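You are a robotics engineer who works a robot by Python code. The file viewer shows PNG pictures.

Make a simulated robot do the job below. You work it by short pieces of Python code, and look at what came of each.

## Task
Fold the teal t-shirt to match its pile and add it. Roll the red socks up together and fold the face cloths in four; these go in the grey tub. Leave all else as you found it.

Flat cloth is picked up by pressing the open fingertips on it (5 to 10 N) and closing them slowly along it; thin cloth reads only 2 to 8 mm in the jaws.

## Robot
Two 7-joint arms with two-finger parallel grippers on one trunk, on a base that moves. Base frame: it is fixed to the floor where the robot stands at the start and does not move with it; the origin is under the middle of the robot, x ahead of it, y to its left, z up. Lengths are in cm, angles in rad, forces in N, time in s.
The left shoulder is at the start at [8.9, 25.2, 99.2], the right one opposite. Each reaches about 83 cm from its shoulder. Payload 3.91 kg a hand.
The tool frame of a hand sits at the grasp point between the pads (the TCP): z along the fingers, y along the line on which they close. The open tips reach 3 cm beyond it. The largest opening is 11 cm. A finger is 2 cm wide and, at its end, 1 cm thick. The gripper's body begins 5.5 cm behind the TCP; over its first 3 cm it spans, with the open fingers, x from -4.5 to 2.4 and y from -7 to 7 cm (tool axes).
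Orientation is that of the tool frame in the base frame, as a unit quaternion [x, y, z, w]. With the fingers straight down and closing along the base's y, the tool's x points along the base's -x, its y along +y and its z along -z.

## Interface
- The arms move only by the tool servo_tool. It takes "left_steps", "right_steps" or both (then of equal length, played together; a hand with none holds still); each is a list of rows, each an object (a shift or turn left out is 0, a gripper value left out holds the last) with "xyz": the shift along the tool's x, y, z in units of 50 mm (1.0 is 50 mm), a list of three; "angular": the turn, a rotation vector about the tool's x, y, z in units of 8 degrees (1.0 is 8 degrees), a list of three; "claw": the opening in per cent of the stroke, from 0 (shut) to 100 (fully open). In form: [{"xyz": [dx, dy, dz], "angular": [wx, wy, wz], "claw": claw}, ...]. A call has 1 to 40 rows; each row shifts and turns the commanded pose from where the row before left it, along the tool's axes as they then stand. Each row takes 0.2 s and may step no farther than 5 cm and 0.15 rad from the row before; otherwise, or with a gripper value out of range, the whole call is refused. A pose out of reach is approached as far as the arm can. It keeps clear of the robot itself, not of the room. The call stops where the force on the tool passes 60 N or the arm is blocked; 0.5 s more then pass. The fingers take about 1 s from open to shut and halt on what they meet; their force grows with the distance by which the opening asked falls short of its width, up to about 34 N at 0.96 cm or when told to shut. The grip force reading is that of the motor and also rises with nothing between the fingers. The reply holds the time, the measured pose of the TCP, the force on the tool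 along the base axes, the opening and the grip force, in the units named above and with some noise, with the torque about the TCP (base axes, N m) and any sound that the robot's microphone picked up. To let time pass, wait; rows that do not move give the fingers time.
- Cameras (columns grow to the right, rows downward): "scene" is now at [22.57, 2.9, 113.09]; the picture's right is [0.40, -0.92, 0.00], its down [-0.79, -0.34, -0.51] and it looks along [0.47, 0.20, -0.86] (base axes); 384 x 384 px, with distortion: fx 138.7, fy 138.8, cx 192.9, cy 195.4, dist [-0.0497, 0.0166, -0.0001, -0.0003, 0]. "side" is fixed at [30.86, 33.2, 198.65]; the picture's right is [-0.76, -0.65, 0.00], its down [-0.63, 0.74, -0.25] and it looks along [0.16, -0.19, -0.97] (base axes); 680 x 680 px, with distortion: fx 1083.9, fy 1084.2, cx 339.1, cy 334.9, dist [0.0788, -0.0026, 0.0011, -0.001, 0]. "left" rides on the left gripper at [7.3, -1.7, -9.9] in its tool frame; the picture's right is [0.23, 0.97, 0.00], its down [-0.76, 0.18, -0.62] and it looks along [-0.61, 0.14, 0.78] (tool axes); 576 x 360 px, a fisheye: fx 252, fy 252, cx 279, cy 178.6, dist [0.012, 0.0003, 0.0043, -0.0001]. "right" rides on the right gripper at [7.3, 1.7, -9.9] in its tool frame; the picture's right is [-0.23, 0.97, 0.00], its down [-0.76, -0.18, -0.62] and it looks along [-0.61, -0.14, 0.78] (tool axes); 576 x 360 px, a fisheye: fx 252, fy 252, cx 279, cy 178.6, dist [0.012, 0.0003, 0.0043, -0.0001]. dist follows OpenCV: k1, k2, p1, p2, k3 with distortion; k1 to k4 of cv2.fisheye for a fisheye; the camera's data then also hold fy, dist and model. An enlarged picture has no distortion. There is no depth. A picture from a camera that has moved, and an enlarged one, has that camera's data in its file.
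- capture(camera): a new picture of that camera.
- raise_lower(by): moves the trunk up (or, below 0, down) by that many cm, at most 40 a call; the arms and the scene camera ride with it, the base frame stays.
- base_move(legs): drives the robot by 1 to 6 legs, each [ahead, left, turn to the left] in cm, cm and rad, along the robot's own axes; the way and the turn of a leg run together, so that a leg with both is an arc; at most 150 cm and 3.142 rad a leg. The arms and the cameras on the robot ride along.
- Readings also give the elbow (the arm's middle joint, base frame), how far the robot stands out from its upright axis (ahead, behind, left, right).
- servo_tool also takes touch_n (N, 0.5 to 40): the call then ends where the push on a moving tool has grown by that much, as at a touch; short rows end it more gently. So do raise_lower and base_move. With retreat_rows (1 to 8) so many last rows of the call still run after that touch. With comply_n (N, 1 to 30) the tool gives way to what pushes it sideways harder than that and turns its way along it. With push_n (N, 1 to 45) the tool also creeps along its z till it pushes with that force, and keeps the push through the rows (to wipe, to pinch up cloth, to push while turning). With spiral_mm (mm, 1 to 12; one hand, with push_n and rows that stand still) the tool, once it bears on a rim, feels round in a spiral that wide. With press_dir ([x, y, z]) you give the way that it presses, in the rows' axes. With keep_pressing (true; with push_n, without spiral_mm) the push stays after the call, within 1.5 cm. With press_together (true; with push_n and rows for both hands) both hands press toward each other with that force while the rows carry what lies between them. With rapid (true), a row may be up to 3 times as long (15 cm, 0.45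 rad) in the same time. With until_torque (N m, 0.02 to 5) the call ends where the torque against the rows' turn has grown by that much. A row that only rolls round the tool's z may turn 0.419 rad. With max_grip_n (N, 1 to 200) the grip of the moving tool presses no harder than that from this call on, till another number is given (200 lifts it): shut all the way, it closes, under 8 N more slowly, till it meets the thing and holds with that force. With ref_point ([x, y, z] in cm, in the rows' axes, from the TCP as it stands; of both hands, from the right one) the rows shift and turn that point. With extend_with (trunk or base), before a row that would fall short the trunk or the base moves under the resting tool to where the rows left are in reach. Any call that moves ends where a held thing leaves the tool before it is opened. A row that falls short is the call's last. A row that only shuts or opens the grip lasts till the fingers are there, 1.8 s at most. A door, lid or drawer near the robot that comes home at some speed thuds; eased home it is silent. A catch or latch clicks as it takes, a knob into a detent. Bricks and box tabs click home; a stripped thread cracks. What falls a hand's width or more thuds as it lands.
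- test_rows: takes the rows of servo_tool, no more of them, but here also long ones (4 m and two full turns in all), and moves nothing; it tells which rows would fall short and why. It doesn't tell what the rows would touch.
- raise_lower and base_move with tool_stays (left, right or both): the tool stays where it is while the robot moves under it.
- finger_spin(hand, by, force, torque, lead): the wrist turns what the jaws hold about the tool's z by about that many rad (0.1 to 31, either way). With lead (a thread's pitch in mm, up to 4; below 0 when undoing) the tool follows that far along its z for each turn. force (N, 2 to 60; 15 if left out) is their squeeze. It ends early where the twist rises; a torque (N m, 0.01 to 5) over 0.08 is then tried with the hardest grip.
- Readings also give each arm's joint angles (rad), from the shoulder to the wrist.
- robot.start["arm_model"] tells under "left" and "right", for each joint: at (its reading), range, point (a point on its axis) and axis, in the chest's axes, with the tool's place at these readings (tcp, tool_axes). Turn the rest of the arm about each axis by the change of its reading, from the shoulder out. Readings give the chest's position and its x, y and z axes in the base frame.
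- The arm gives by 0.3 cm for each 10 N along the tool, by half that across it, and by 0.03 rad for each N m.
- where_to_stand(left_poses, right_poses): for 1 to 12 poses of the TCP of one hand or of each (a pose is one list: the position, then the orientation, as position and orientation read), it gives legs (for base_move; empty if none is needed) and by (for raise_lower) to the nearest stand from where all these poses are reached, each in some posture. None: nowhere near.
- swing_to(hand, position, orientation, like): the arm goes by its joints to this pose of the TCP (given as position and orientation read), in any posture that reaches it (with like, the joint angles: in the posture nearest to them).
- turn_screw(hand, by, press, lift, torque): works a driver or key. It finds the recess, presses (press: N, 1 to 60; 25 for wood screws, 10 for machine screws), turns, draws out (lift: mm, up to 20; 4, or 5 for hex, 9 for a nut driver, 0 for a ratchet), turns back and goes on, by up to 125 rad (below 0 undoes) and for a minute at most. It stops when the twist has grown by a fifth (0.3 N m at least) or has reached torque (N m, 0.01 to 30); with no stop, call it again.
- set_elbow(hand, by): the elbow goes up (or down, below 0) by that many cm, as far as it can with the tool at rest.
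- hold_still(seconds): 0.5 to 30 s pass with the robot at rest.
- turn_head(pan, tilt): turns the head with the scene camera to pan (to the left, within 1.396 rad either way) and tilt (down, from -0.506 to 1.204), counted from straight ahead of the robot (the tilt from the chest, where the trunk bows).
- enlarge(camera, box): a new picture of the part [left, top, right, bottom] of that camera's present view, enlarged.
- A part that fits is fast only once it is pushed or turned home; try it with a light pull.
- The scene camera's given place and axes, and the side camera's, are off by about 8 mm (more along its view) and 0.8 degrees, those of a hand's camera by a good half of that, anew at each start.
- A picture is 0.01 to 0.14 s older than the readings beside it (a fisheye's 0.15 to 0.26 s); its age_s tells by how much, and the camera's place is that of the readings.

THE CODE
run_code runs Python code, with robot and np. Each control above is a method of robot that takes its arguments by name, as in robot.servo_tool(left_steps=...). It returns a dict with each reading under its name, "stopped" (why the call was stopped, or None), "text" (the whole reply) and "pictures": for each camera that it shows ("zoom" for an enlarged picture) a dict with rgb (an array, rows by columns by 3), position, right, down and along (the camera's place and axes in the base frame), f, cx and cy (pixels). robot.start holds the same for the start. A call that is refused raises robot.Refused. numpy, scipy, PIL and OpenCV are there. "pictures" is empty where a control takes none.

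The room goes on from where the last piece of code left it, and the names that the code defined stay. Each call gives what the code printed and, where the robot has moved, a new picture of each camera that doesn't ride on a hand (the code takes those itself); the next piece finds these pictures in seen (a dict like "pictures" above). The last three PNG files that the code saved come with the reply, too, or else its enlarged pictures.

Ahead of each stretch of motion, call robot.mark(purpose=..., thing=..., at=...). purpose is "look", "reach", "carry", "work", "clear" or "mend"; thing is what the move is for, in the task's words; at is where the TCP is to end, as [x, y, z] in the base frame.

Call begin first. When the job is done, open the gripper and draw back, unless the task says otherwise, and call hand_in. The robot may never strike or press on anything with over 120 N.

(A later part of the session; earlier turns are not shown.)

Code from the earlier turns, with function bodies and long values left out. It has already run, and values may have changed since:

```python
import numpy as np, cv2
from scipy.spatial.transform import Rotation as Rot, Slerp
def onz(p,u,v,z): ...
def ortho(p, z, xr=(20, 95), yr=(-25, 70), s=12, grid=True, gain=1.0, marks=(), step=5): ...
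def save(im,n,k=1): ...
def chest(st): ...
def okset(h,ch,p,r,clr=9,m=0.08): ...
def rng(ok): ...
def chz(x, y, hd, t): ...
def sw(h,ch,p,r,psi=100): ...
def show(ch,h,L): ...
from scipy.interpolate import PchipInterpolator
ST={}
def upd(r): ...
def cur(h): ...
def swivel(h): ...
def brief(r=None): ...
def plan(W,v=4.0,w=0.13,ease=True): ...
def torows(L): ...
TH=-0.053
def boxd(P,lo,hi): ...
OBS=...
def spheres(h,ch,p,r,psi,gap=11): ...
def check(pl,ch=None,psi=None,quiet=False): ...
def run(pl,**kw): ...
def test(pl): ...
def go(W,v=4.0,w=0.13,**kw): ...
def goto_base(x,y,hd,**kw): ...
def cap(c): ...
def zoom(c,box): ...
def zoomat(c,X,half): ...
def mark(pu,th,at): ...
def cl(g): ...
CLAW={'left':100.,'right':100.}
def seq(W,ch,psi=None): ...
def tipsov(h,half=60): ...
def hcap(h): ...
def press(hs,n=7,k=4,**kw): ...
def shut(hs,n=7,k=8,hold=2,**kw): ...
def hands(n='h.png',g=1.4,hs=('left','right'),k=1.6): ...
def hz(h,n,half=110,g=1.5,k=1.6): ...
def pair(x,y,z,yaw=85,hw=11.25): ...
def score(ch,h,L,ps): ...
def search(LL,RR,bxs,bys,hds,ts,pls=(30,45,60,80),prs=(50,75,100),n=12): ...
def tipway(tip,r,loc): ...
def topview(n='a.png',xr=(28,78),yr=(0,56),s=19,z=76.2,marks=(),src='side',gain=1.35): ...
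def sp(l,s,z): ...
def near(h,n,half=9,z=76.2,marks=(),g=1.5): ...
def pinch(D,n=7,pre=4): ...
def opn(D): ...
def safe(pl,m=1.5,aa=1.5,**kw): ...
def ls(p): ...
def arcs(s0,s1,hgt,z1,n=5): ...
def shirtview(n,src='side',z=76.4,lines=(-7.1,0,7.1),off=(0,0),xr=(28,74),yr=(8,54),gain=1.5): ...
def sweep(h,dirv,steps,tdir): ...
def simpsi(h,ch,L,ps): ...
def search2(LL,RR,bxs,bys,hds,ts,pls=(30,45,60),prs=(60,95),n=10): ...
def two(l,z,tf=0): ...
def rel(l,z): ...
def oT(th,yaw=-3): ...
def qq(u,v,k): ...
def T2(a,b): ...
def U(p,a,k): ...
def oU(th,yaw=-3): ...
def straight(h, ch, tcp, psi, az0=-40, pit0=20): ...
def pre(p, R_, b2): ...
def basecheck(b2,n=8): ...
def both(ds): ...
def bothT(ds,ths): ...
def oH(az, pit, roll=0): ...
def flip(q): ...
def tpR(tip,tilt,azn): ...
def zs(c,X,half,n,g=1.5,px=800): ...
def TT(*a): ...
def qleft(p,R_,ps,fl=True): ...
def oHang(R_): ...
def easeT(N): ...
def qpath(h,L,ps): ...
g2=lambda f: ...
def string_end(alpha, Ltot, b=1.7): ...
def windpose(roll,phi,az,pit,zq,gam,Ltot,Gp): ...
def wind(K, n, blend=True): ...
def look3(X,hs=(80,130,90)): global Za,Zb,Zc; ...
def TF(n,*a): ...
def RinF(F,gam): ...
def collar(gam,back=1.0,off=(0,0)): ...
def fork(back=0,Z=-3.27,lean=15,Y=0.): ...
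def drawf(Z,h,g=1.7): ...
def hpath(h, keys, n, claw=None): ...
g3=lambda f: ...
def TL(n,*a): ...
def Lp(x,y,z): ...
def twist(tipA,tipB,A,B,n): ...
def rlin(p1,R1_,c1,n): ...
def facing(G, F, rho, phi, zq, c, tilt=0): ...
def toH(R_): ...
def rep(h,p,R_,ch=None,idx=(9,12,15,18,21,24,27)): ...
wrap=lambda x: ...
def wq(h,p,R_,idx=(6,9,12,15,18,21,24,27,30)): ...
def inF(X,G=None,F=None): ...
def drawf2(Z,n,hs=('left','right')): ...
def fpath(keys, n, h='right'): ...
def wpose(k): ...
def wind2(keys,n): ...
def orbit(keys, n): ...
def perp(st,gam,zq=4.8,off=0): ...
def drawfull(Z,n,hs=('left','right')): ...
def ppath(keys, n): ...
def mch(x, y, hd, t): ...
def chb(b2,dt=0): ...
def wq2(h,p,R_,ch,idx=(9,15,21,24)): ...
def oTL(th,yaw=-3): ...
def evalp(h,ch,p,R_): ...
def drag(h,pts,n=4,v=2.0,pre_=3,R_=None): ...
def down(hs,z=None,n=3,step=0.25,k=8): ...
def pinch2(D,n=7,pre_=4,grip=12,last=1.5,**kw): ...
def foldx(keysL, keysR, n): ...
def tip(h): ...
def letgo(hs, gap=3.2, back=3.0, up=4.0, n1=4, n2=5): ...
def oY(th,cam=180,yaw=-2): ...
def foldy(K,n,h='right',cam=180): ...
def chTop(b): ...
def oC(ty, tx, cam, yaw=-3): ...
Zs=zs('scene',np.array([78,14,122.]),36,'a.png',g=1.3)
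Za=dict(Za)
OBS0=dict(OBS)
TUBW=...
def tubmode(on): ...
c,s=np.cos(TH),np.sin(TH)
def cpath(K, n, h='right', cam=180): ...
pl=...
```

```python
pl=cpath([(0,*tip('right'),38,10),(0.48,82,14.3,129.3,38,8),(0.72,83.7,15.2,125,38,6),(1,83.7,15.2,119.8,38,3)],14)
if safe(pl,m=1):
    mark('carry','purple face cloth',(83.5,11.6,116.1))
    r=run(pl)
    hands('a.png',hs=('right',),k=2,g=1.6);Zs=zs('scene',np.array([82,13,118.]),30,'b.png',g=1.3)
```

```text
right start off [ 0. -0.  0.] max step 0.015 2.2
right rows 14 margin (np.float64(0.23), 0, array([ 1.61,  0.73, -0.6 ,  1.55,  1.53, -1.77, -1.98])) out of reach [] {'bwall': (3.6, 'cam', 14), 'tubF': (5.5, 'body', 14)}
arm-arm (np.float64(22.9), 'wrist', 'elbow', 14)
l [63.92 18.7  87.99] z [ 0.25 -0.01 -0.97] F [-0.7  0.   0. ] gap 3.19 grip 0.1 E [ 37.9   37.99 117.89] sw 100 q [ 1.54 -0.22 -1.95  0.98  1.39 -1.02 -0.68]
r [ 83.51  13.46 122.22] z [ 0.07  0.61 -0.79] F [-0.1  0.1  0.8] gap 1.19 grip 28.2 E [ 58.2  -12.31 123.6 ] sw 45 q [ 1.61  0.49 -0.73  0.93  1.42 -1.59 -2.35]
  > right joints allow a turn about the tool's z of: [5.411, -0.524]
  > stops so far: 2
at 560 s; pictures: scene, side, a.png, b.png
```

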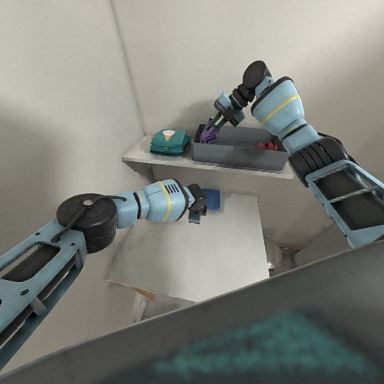

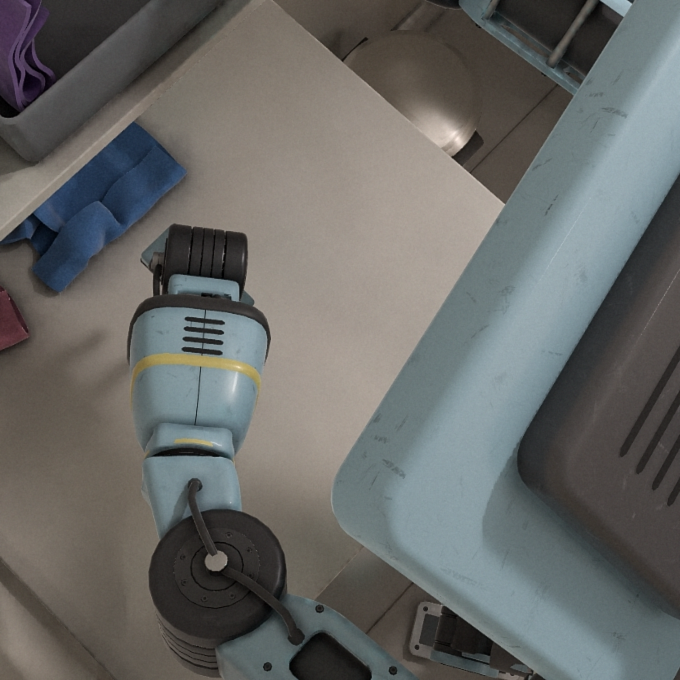

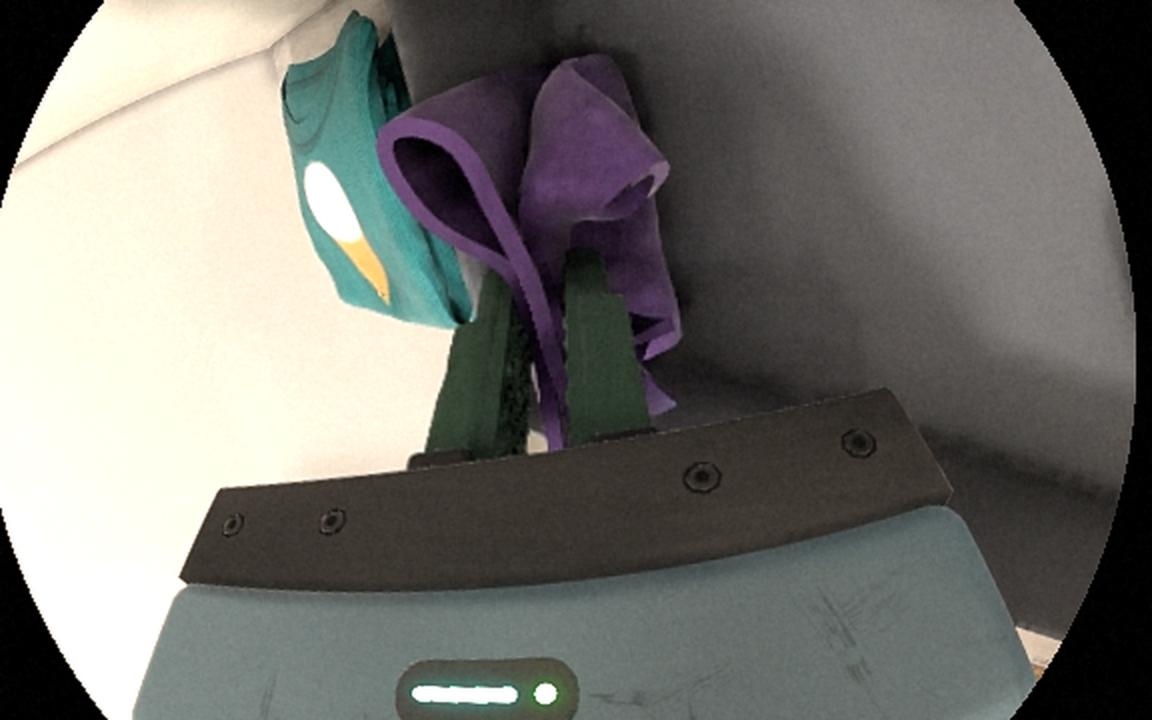

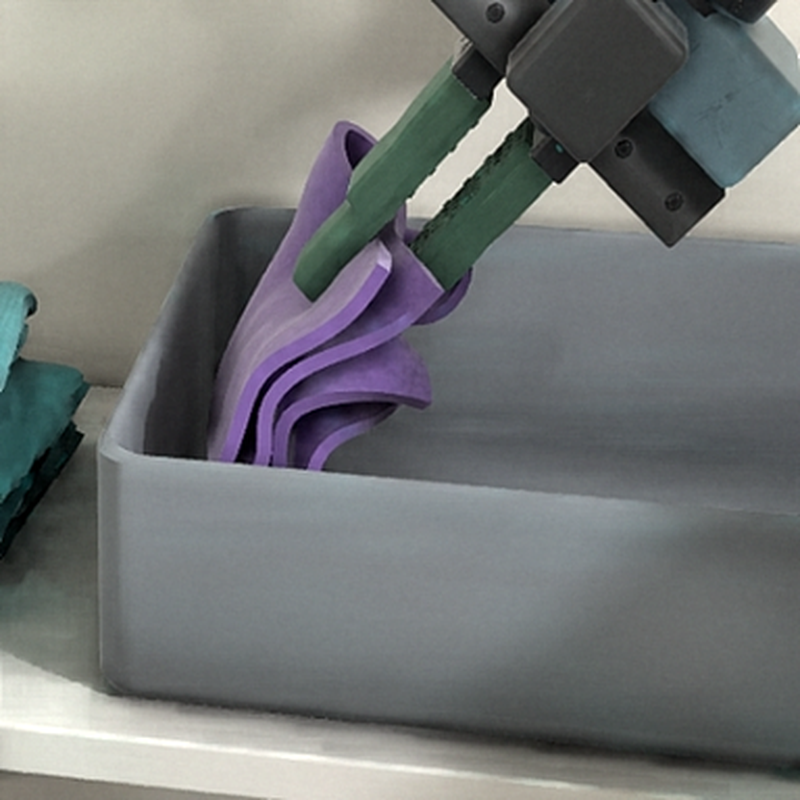

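```python
pl=cpath([(0,*tip('right'),38,3),(0.55,83.6,14.0,116.2,36,0),(1,83.5,13.0,113.9,34,0)],9)
if safe(pl,m=0.8):
    mark('carry','purple face cloth',pl['right'][-1][0])
    r=run(pl,touch_n=6)
    Zc=zs('right',tip('right'),150,'a.png',g=1.6)
    if not r['stopped']:
        pl=letgo(['right'],gap=4.5,back=5,up=1,n1=4,n2=6)
        p1,R1,c1=pl['right'][-1];pl['right']+=[(p1+np.array([0,-1.2,1.2])*i,R1,c1) for i in(1,2,2.6)]
        check(pl);mark('clear','purple face cloth',pl['right'][-1][0]);r=run(pl)
        hands('b.png',hs=('right',),k=2,g=1.6);Zs=zs('scene',np.array([82,13,118.]),30,'c.png',g=1.3)
```

```text
right start off [-0.  0.  0.] max step 0.018 0.9
right rows 9 margin (np.float64(0.37), 9, array([ 1.5 ,  0.51, -0.68,  0.96,  1.36, -1.63, -2.38])) out of reach [] {'bwall': (3.2, 'cam', 8), 'tubF': (1.3, 'fore', 9), 'tubB': (2.1, 'cam', 9), 'tubR': (5.0, 'fore', 9), 'socks': (5.2, 'fore', 9)}
arm-arm (np.float64(21.6), 'wrist', 'body', 9)
l [63.91 18.69 87.98] z [ 0.25 -0.01 -0.97] F [-0.4 -0.1  0.1] gap 3.19 grip 0.1 E [ 37.91  38.   117.79] sw 100 q [ 1.54 -0.22 -1.95  0.98  1.39 -1.02 -0.68]
r [ 83.43  11.29 116.4 ] z [ 0.03  0.56 -0.83] F [-0.3  0.2  2.5] gap 1.19 grip 27.8 E [ 57.89 -14.01 121.11] sw 50 q [ 1.53  0.54 -0.78  0.96  1.44 -1.58 -2.37]
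  > right joints allow a turn about the tool's z of: [5.411, -0.524]
  > stops so far: 2
right rows 13 margin (np.float64(0.28), 13, array([ 1.72,  0.59, -0.82,  0.88,  1.53, -1.73, -2.38])) out of reach [] {'bwall': (3.1, 'cam', 13), 'tubF': (1.5, 'fore', 0), 'tubB': (2.1, 'cam', 0), 'tubR': (4.9, 'fore', 0), 'socks': (5.2, 'body', 0)}
arm-arm (np.float64(21.5), 'wrist', 'body', 4)
l [63.91 18.68 87.98] z [ 0.25 -0.01 -0.97] F [-0.6 -0.1  0. ] gap 3.19 grip 0.0 E [ 37.91  38.   117.79] sw 100 q [ 1.54 -0.22 -1.95  0.98  1.39 -1.02 -0.68]
r [ 83.36   6.7  125.57] z [ 0.03  0.56 -0.83] F [-0.4  0.2  1. ] gap 4.51 grip 0.0 E [ 58.12 -14.92 126.3 ] sw 45 q [ 1.7   0.57 -0.74  0.88  1.46 -1.76 -2.38]
  > right joints allow a turn about the tool's z of: [5.411, -0.524]
  > stops so far: 2
at 566 s; pictures: scene, side, a.png, b.png, c.png
```

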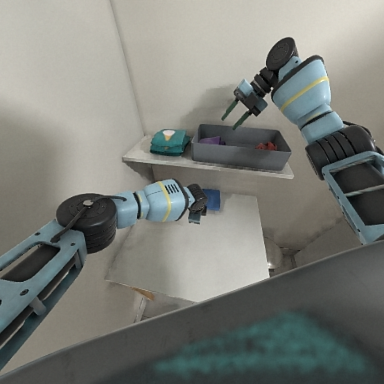

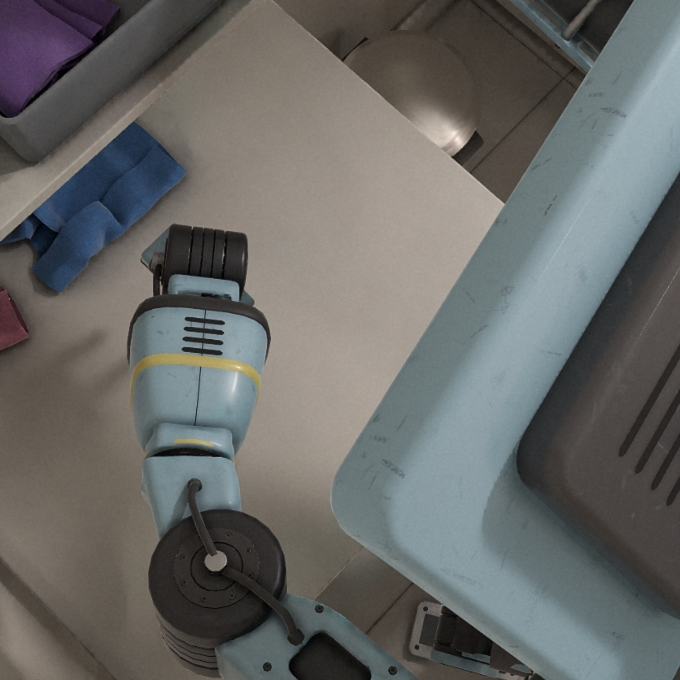

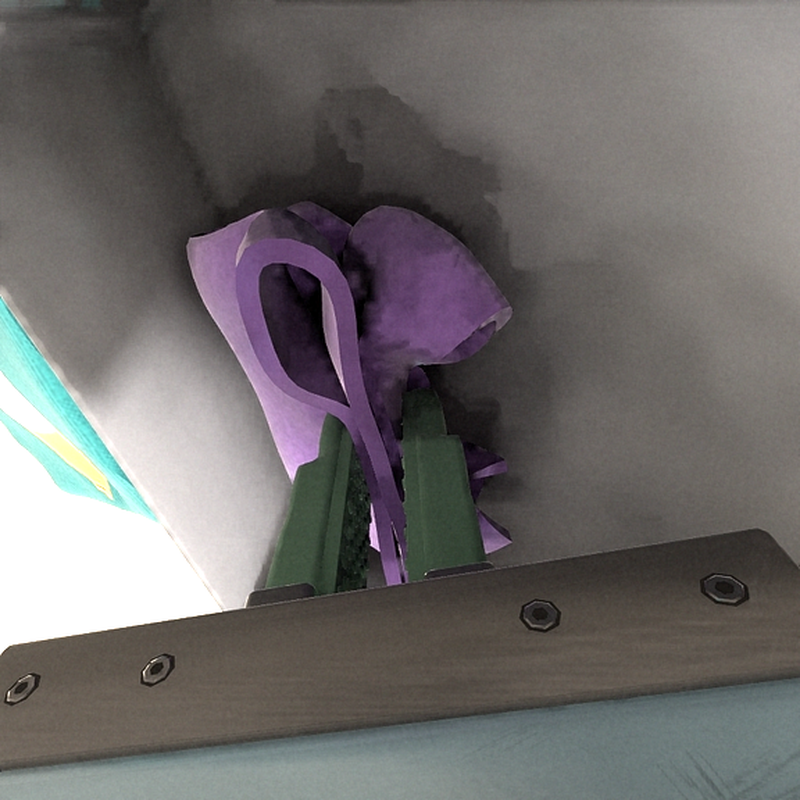

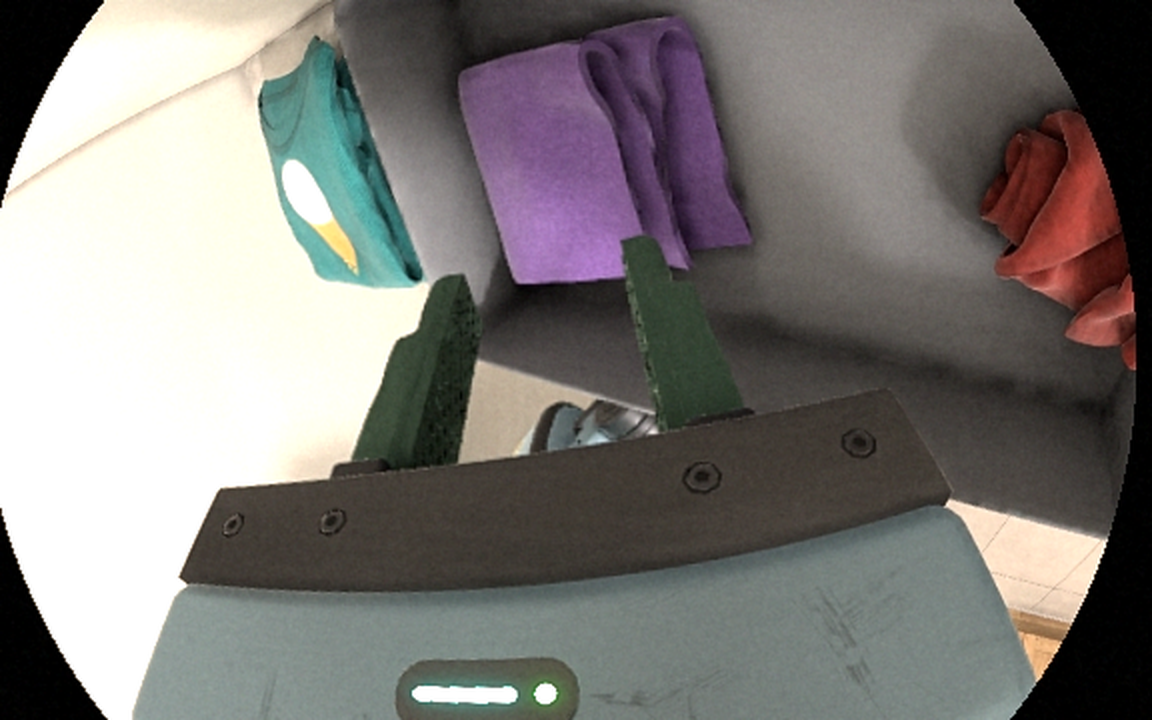

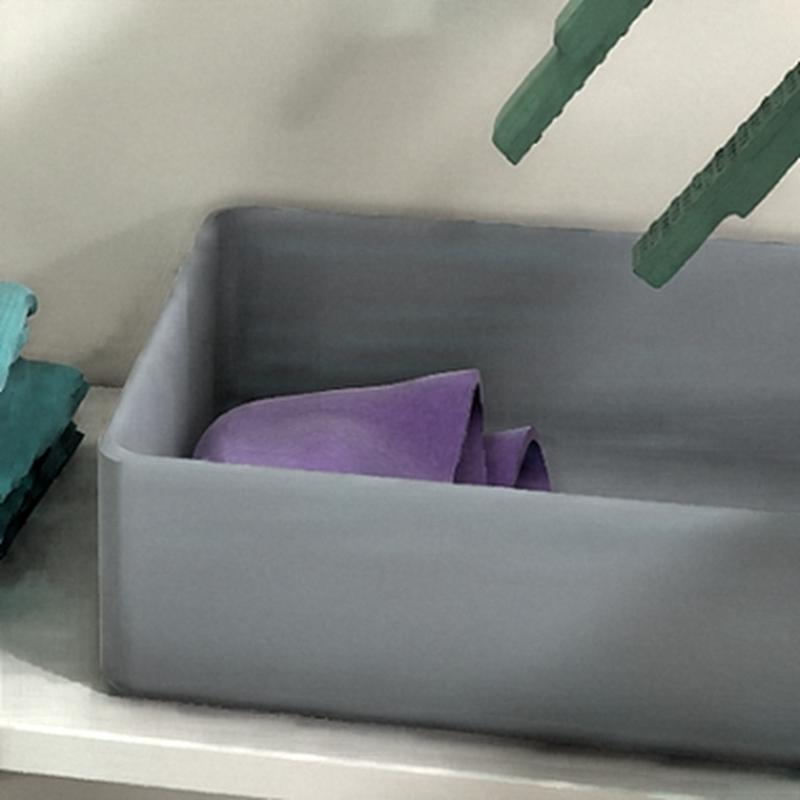

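```python
Zc=zs('right',np.array([83.5,12,113.]),90,'a.png',g=1.7)
Za=zoom('side',[0,0,150,150]);save(np.clip(Za['rgb']*1.9,0,255).astype(np.uint8),'b.png',800/Za['rgb'].shape[0]);Za=dict(Za);Za['k']=800/Za['rgb'].shape[0]
save(ortho(hcap('right'),112.0,xr=(73,95),yr=(0,26),s=38,gain=1.7,step=2),'c.png')
```

```text
at 566 s; pictures: a.png, b.png, c.png
```

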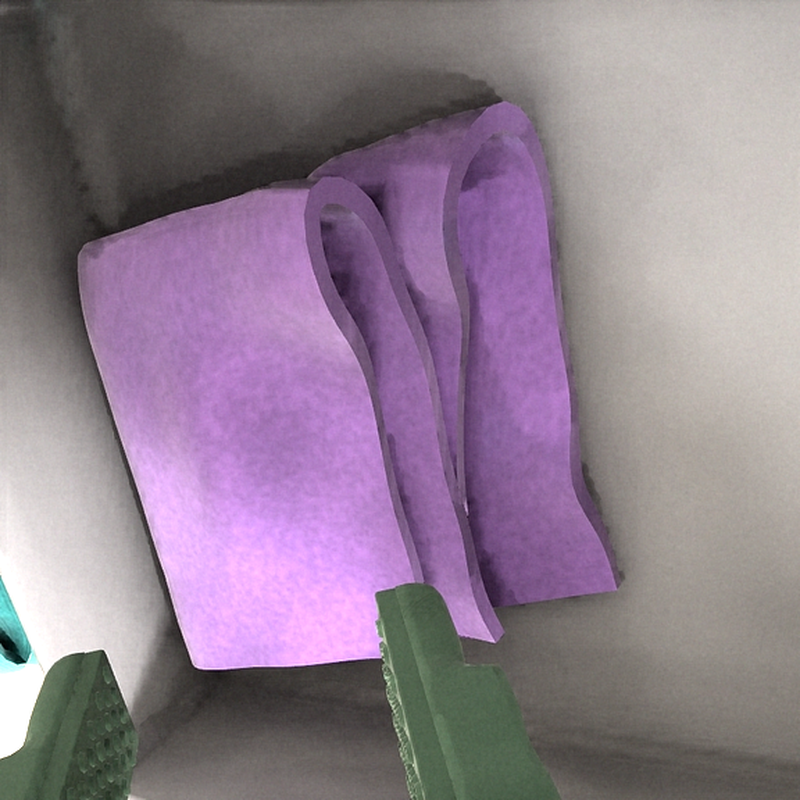

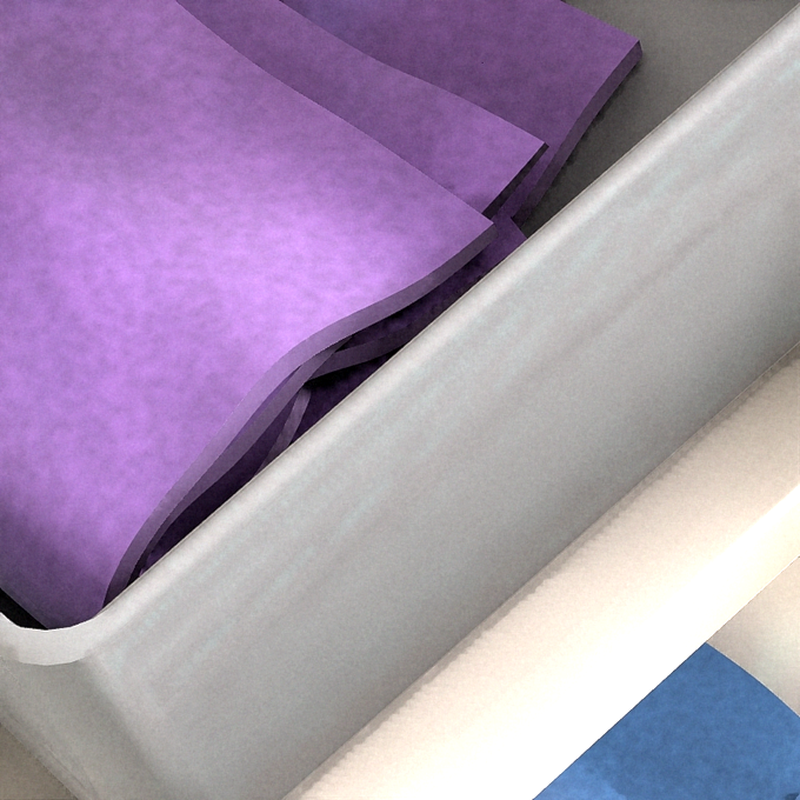

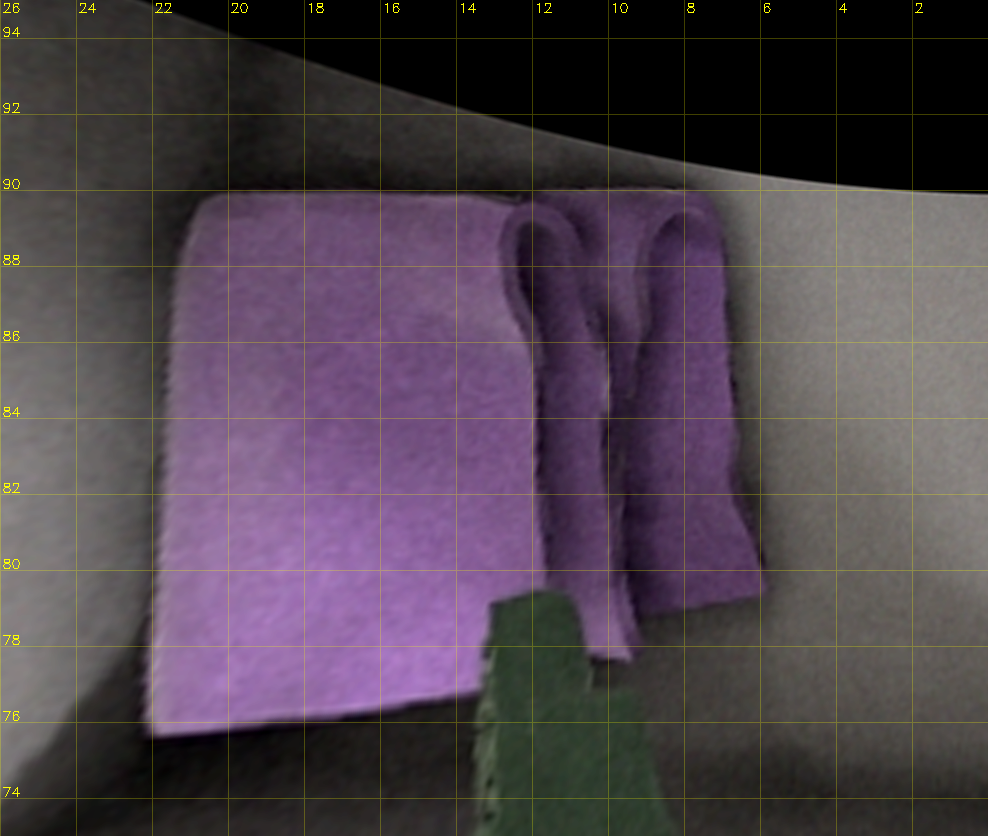

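```python
TT((Zc,(616,586)),(Za,(638,41)));TT((Zc,(498,640)),(Za,(547,145)))
TT((Zc,(195,666)),(Za,(110,590)))
for uv,z in(((494,222),113.5),((494,222),114),((525,238),112.0),((525,238),112.5)):print(uv,onz(Za,uv[0]/Za['k'],uv[1]/Za['k'],z))
Zs=zs('scene',np.array([82,13,118.]),30,'c.png',g=1.3)
TT((Zc,(318,185)),(Zs,(476,371)));TT((Zc,(478,125)),(Zs,(529,427)))
for uv,zz in(((420,580),(113,113.5,114)),((385,440),(112.7,113.2,113.7)),((370,370),(113,114)),((466,515),(112,112.5,113)),((458,400),(112,112.5,113)),((440,430),(112.3,113)),((575,430),(111.7,))):
    print(uv,[onz(Zc,uv[0]/Zc['k'],uv[1]/Zc['k'],z).round(1).tolist() for z in zz])
Zc2=zs('right',np.array([82,9,112.5]),45,'a.png',g=1.8)
```

```text
[ 79.34   6.1  111.66] [0.2, 0.2]
[ 78.38   8.88 113.05] [0.2, 0.2]
[ 77.48  19.44 114.41] [0.14, 0.14]
(494, 222) [ 77.94  10.73 113.5 ]
(494, 222) [ 77.66  10.86 114.  ]
(525, 238) [ 78.18  10.22 112.  ]
(525, 238) [ 77.9   10.35 112.5 ]
[ 89.79  10.19 116.09] [0.51, 0.51]
[ 89.88   7.89 114.19] [0.62, 0.62]
(420, 580) [[80.0, 10.8, 113.0], [80.3, 10.5, 113.5], [80.6, 10.2, 114.0]]
(385, 440) [[83.8, 11.3, 112.7], [84.0, 11.0, 113.2], [84.2, 10.7, 113.7]]
(370, 370) [[85.6, 11.1, 113.0], [85.9, 10.5, 114.0]]
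(466, 515) [[81.4, 9.7, 112.0], [81.7, 9.4, 112.5], [81.9, 9.1, 113.0]]
(458, 400) [[84.4, 9.4, 112.0], [84.5, 9.2, 112.5], [84.7, 8.9, 113.0]]
(440, 430) [[83.8, 9.9, 112.3], [84.0, 9.5, 113.0]]
(575, 430) [[83.3, 6.7, 111.7]]
at 566 s; pictures: c.png, a.png
```

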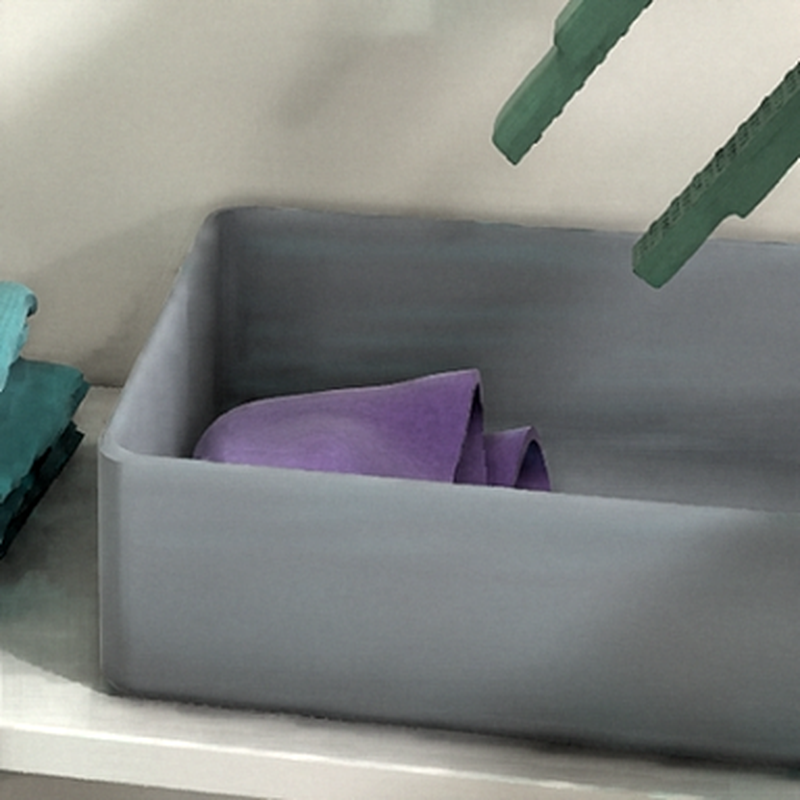

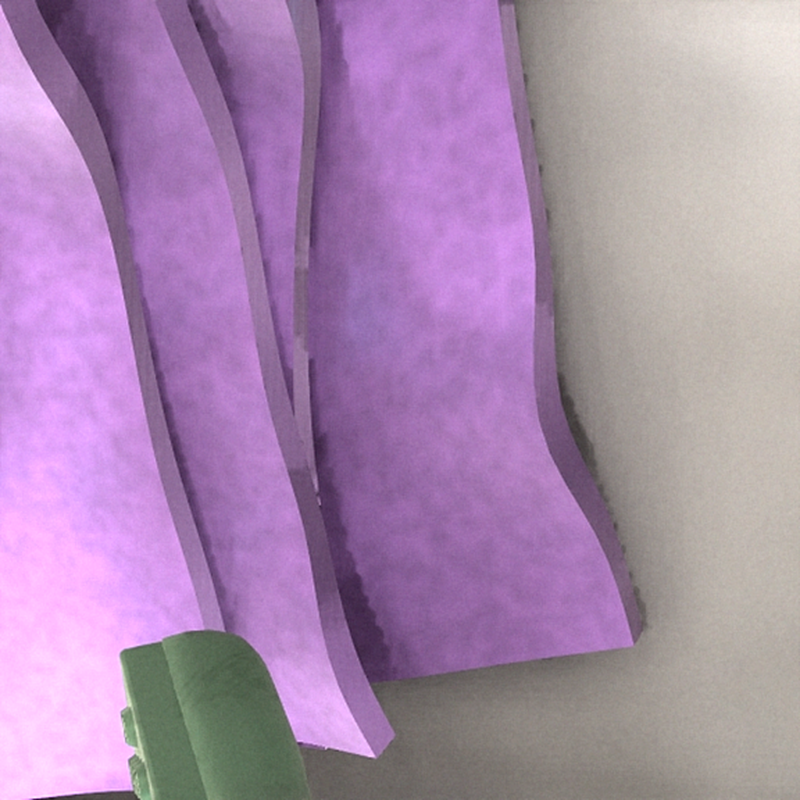

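```python
import inspect
Z1=zs('side',(84,6,114),110,'a.png',1.2)
Z2=zs('right',(82,10,113),130,'b.png',1.4)
Z3=zs('scene',(84,25,77),60,'c.png',1.6)
brief()
```

```text
l [63.91 18.68 87.98] z [ 0.25 -0.01 -0.97] F [-0.6 -0.1  0. ] gap 3.19 grip 0.0 E [ 37.91  38.   117.79] sw 100 q [ 1.54 -0.22 -1.95  0.98  1.39 -1.02 -0.68]
r [ 83.36   6.7  125.57] z [ 0.03  0.56 -0.83] F [-0.4  0.2  1. ] gap 4.51 grip 0.0 E [ 58.12 -14.92 126.3 ] sw 45 q [ 1.7   0.57 -0.74  0.88  1.46 -1.76 -2.38]
at 566 s; pictures: a.png, b.png, c.png
```

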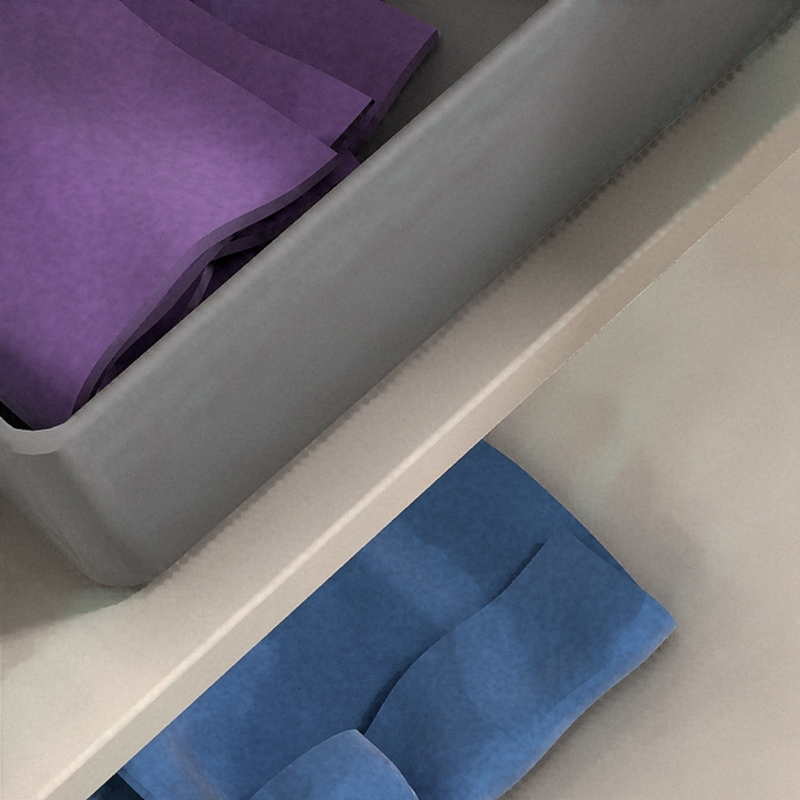

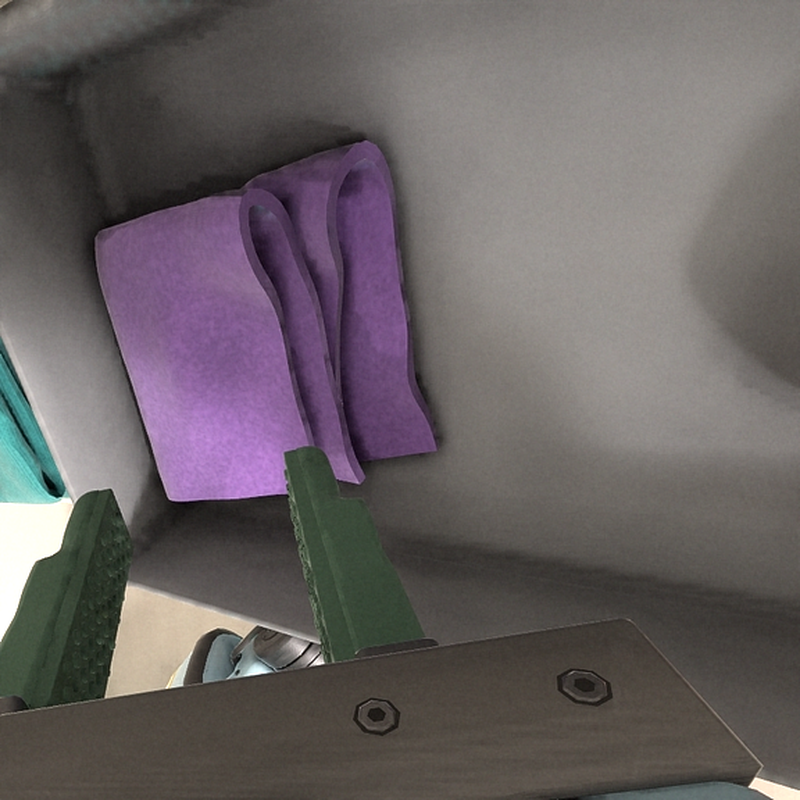

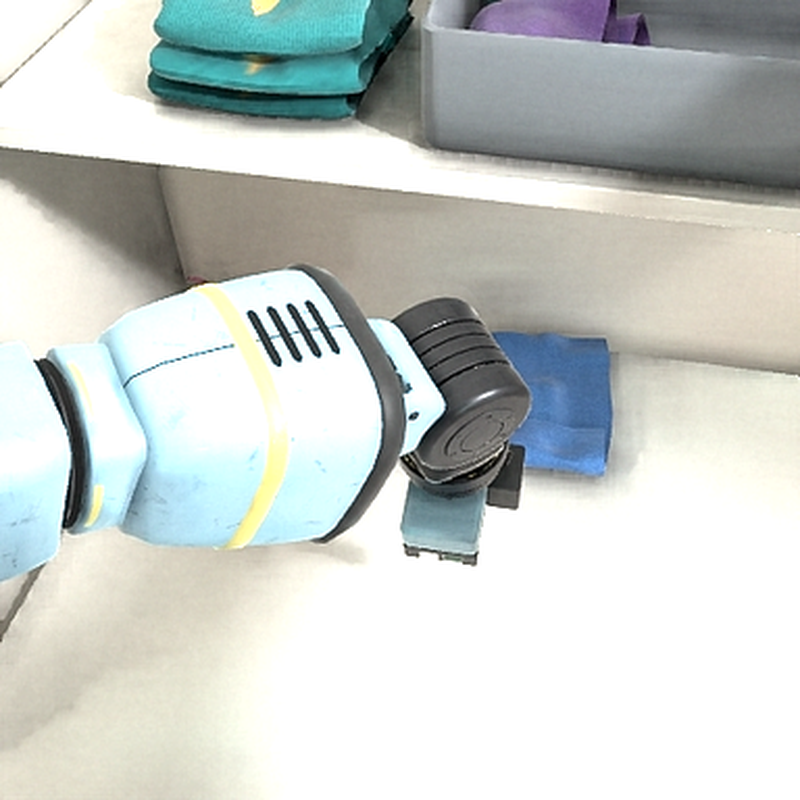

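```python
ch=chest(ST)
for ty,tx in[(12,0),(12,5),(15,0),(20,0),(12,10)]:
    R_=oC(ty,tx,180)
    for T in[(81,10.3,112.4),(81,9,117),(81,7,114)]:
        print(ty,tx,T,evalp('right',ch,np.array(T)-R_.apply([0,0,3]),R_))
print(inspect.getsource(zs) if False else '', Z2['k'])
print([ (j['range']) for j in robot.start['arm_model']['right']['joints']] if 'joints' in robot.start['arm_model']['right'] else robot.start['arm_model']['right'].keys())
for nm,uv,z in[('bot corner',(436,449),111.7),('3rd',(362,483),113),('2nd/3rd cross',(336,410),112.3),('2nd',(338,300),113),('top edge',(300,420),113.8),('bot',(408,370),111.7)]:
    print(nm,onz(Z2,uv[0]/Z2['k'],uv[1]/Z2['k'],z).round(1))
```

```text
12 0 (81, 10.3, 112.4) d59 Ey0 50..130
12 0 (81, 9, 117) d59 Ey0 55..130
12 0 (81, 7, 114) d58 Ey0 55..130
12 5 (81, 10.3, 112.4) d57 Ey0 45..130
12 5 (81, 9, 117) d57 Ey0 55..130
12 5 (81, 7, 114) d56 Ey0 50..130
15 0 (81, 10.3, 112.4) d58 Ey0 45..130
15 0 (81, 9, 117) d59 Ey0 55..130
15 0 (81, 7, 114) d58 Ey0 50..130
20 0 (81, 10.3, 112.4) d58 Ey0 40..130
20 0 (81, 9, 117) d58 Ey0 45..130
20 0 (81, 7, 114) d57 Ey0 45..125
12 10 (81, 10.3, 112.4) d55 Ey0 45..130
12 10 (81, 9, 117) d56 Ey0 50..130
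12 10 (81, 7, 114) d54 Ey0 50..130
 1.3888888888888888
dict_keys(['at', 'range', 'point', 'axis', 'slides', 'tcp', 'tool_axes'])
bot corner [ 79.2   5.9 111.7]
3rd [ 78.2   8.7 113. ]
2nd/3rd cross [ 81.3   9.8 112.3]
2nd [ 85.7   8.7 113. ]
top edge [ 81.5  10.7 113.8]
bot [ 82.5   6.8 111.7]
at 566 s; pictures: none, as the robot has not moved
```

```python
R_=oC(11,4,180);T=np.array([81.0,10.4,116.0]);P=T-R_.apply([0,0,3])
pl=plan({'right':[((82.0,8.8,122.5),oC(20,3,180),cl(4.8)),(P,R_,cl(4.8))]},v=2.5,w=0.1)
if safe(pl,m=0.8,psi={'right':55}):
    mark('mend','face cloths',P);run(pl,touch_n=6)
    Z2=zs('right',(82,10,113),100,'b.png',1.5);print(tip('right'))
    Z1=zs('side',(82,10,114),110,'a.png',1.2)
```

```text
right rows 6 margin (np.float64(0.14), 6, array([ 1.64,  0.49, -0.89,  1.04,  1.21, -1.87, -2.25])) out of reach [] {'bwall': (3.1, 'cam', 0), 'tubF': (4.0, 'body', 6)}
arm-arm (np.float64(20.4), 'wrist', 'body', 6)
l [63.92 18.69 87.98] z [ 0.25 -0.01 -0.97] F [-0.6 -0.1  0.2] gap 3.19 grip 0.0 E [ 37.91  38.   117.79] sw 100 q [ 1.54 -0.22 -1.95  0.98  1.39 -1.02 -0.68]
r [ 80.69   9.89 118.9 ] z [ 0.08  0.19 -0.98] F [-0.2  0.2  0.9] gap 4.83 grip 0.1 E [ 58.3  -12.39 124.62] sw 60 q [ 1.66  0.51 -0.94  1.05  1.26 -1.84 -2.24]
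  > right joints allow a turn about the tool's z of: [5.236, -0.698]
  > stops so far: 2
[ 80.93  10.46 115.96]
at 570 s; pictures: scene, side, b.png, a.png
```

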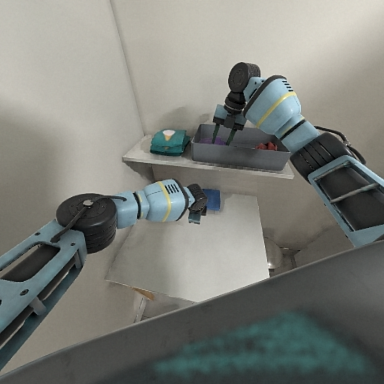

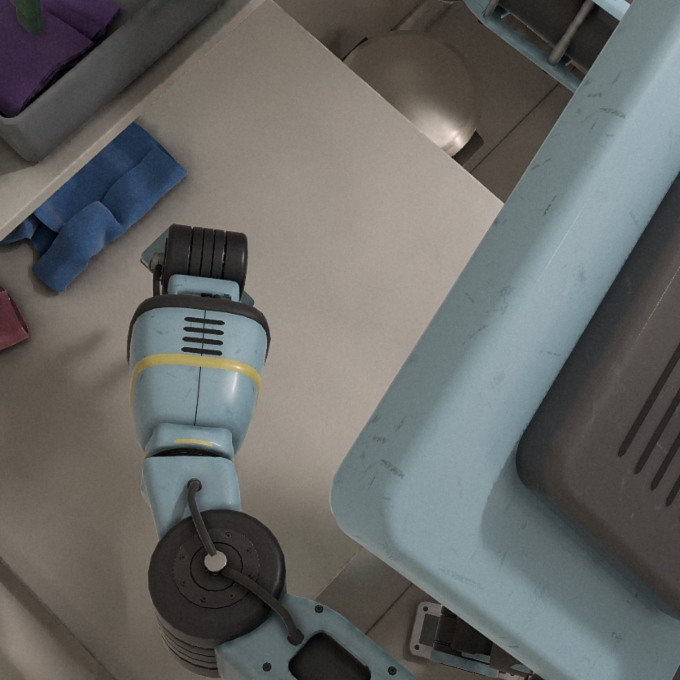

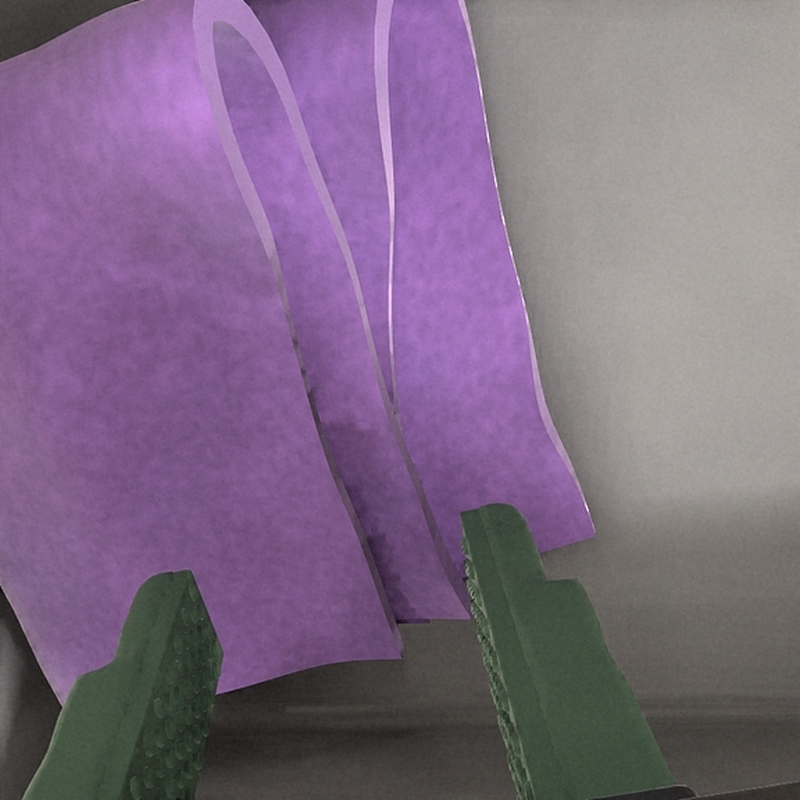

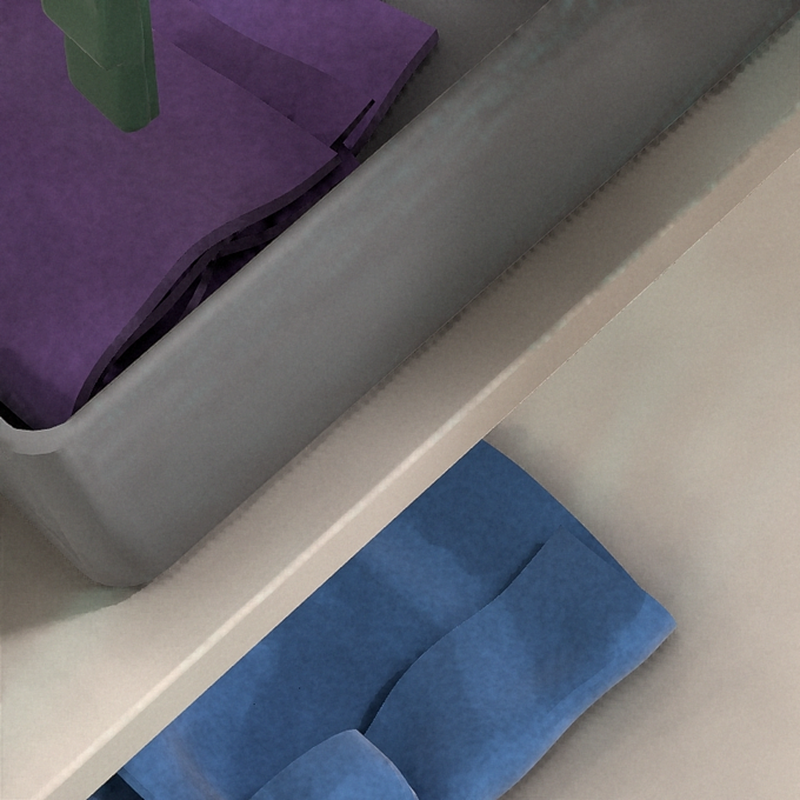

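```python
R_=cur('right')[1]
p0=cur('right')[0];Tg=np.array([81.2,10.7,112.1])-R_.apply([0,0,3])
zs_=[0,.25,.5,.65,.75,.82,.88,.94,1.0]
L=[(p0+(Tg-p0)*np.array([min(1,f*2),min(1,f*2),f]),R_,CLAW['right']) for f in zs_]
mark('mend','face cloths',Tg);run({'right':L},touch_n=3)
print(tip('right'),upd(robot.hold_still(seconds=0.5))['right_ft_force'])
Z2=zs('right',(81,10,113),90,'b.png',1.5)
Z1=zs('side',(82,10,114),80,'a.png',1.5)
```

```text
STOPPED: stopped in row 8 (right hand): the force on the tool changed by as much as was asked; the commanded pose now lies on the row's line, as far along as the tool got
l [63.9  18.67 87.98] z [ 0.25 -0.01 -0.97] F [-0.6 -0.2  0.2] gap 3.19 grip 0.2 E [ 37.81  37.89 117.79] sw 100 q [ 1.54 -0.22 -1.95  0.98  1.39 -1.02 -0.69]
r [ 80.95  10.15 115.58] z [ 0.08  0.19 -0.98] F [0.3 0.5 3.2] gap 4.83 grip 0.2 E [ 58.2  -12.92 123.09] sw 60 q [ 1.61  0.52 -0.97  1.07  1.26 -1.78 -2.24]
  > right joints allow a turn about the tool's z of: [5.411, -0.698]
  > stops so far: 2
  > stopped in row 8 (right hand): the force on the tool changed by as much as was asked; the commanded pose now lies on the row's line, as far along as the tool got
[ 81.18  10.73 112.65] [0.4, 0.5, 3.1]
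at 573 s; pictures: scene, side, b.png, a.png
```

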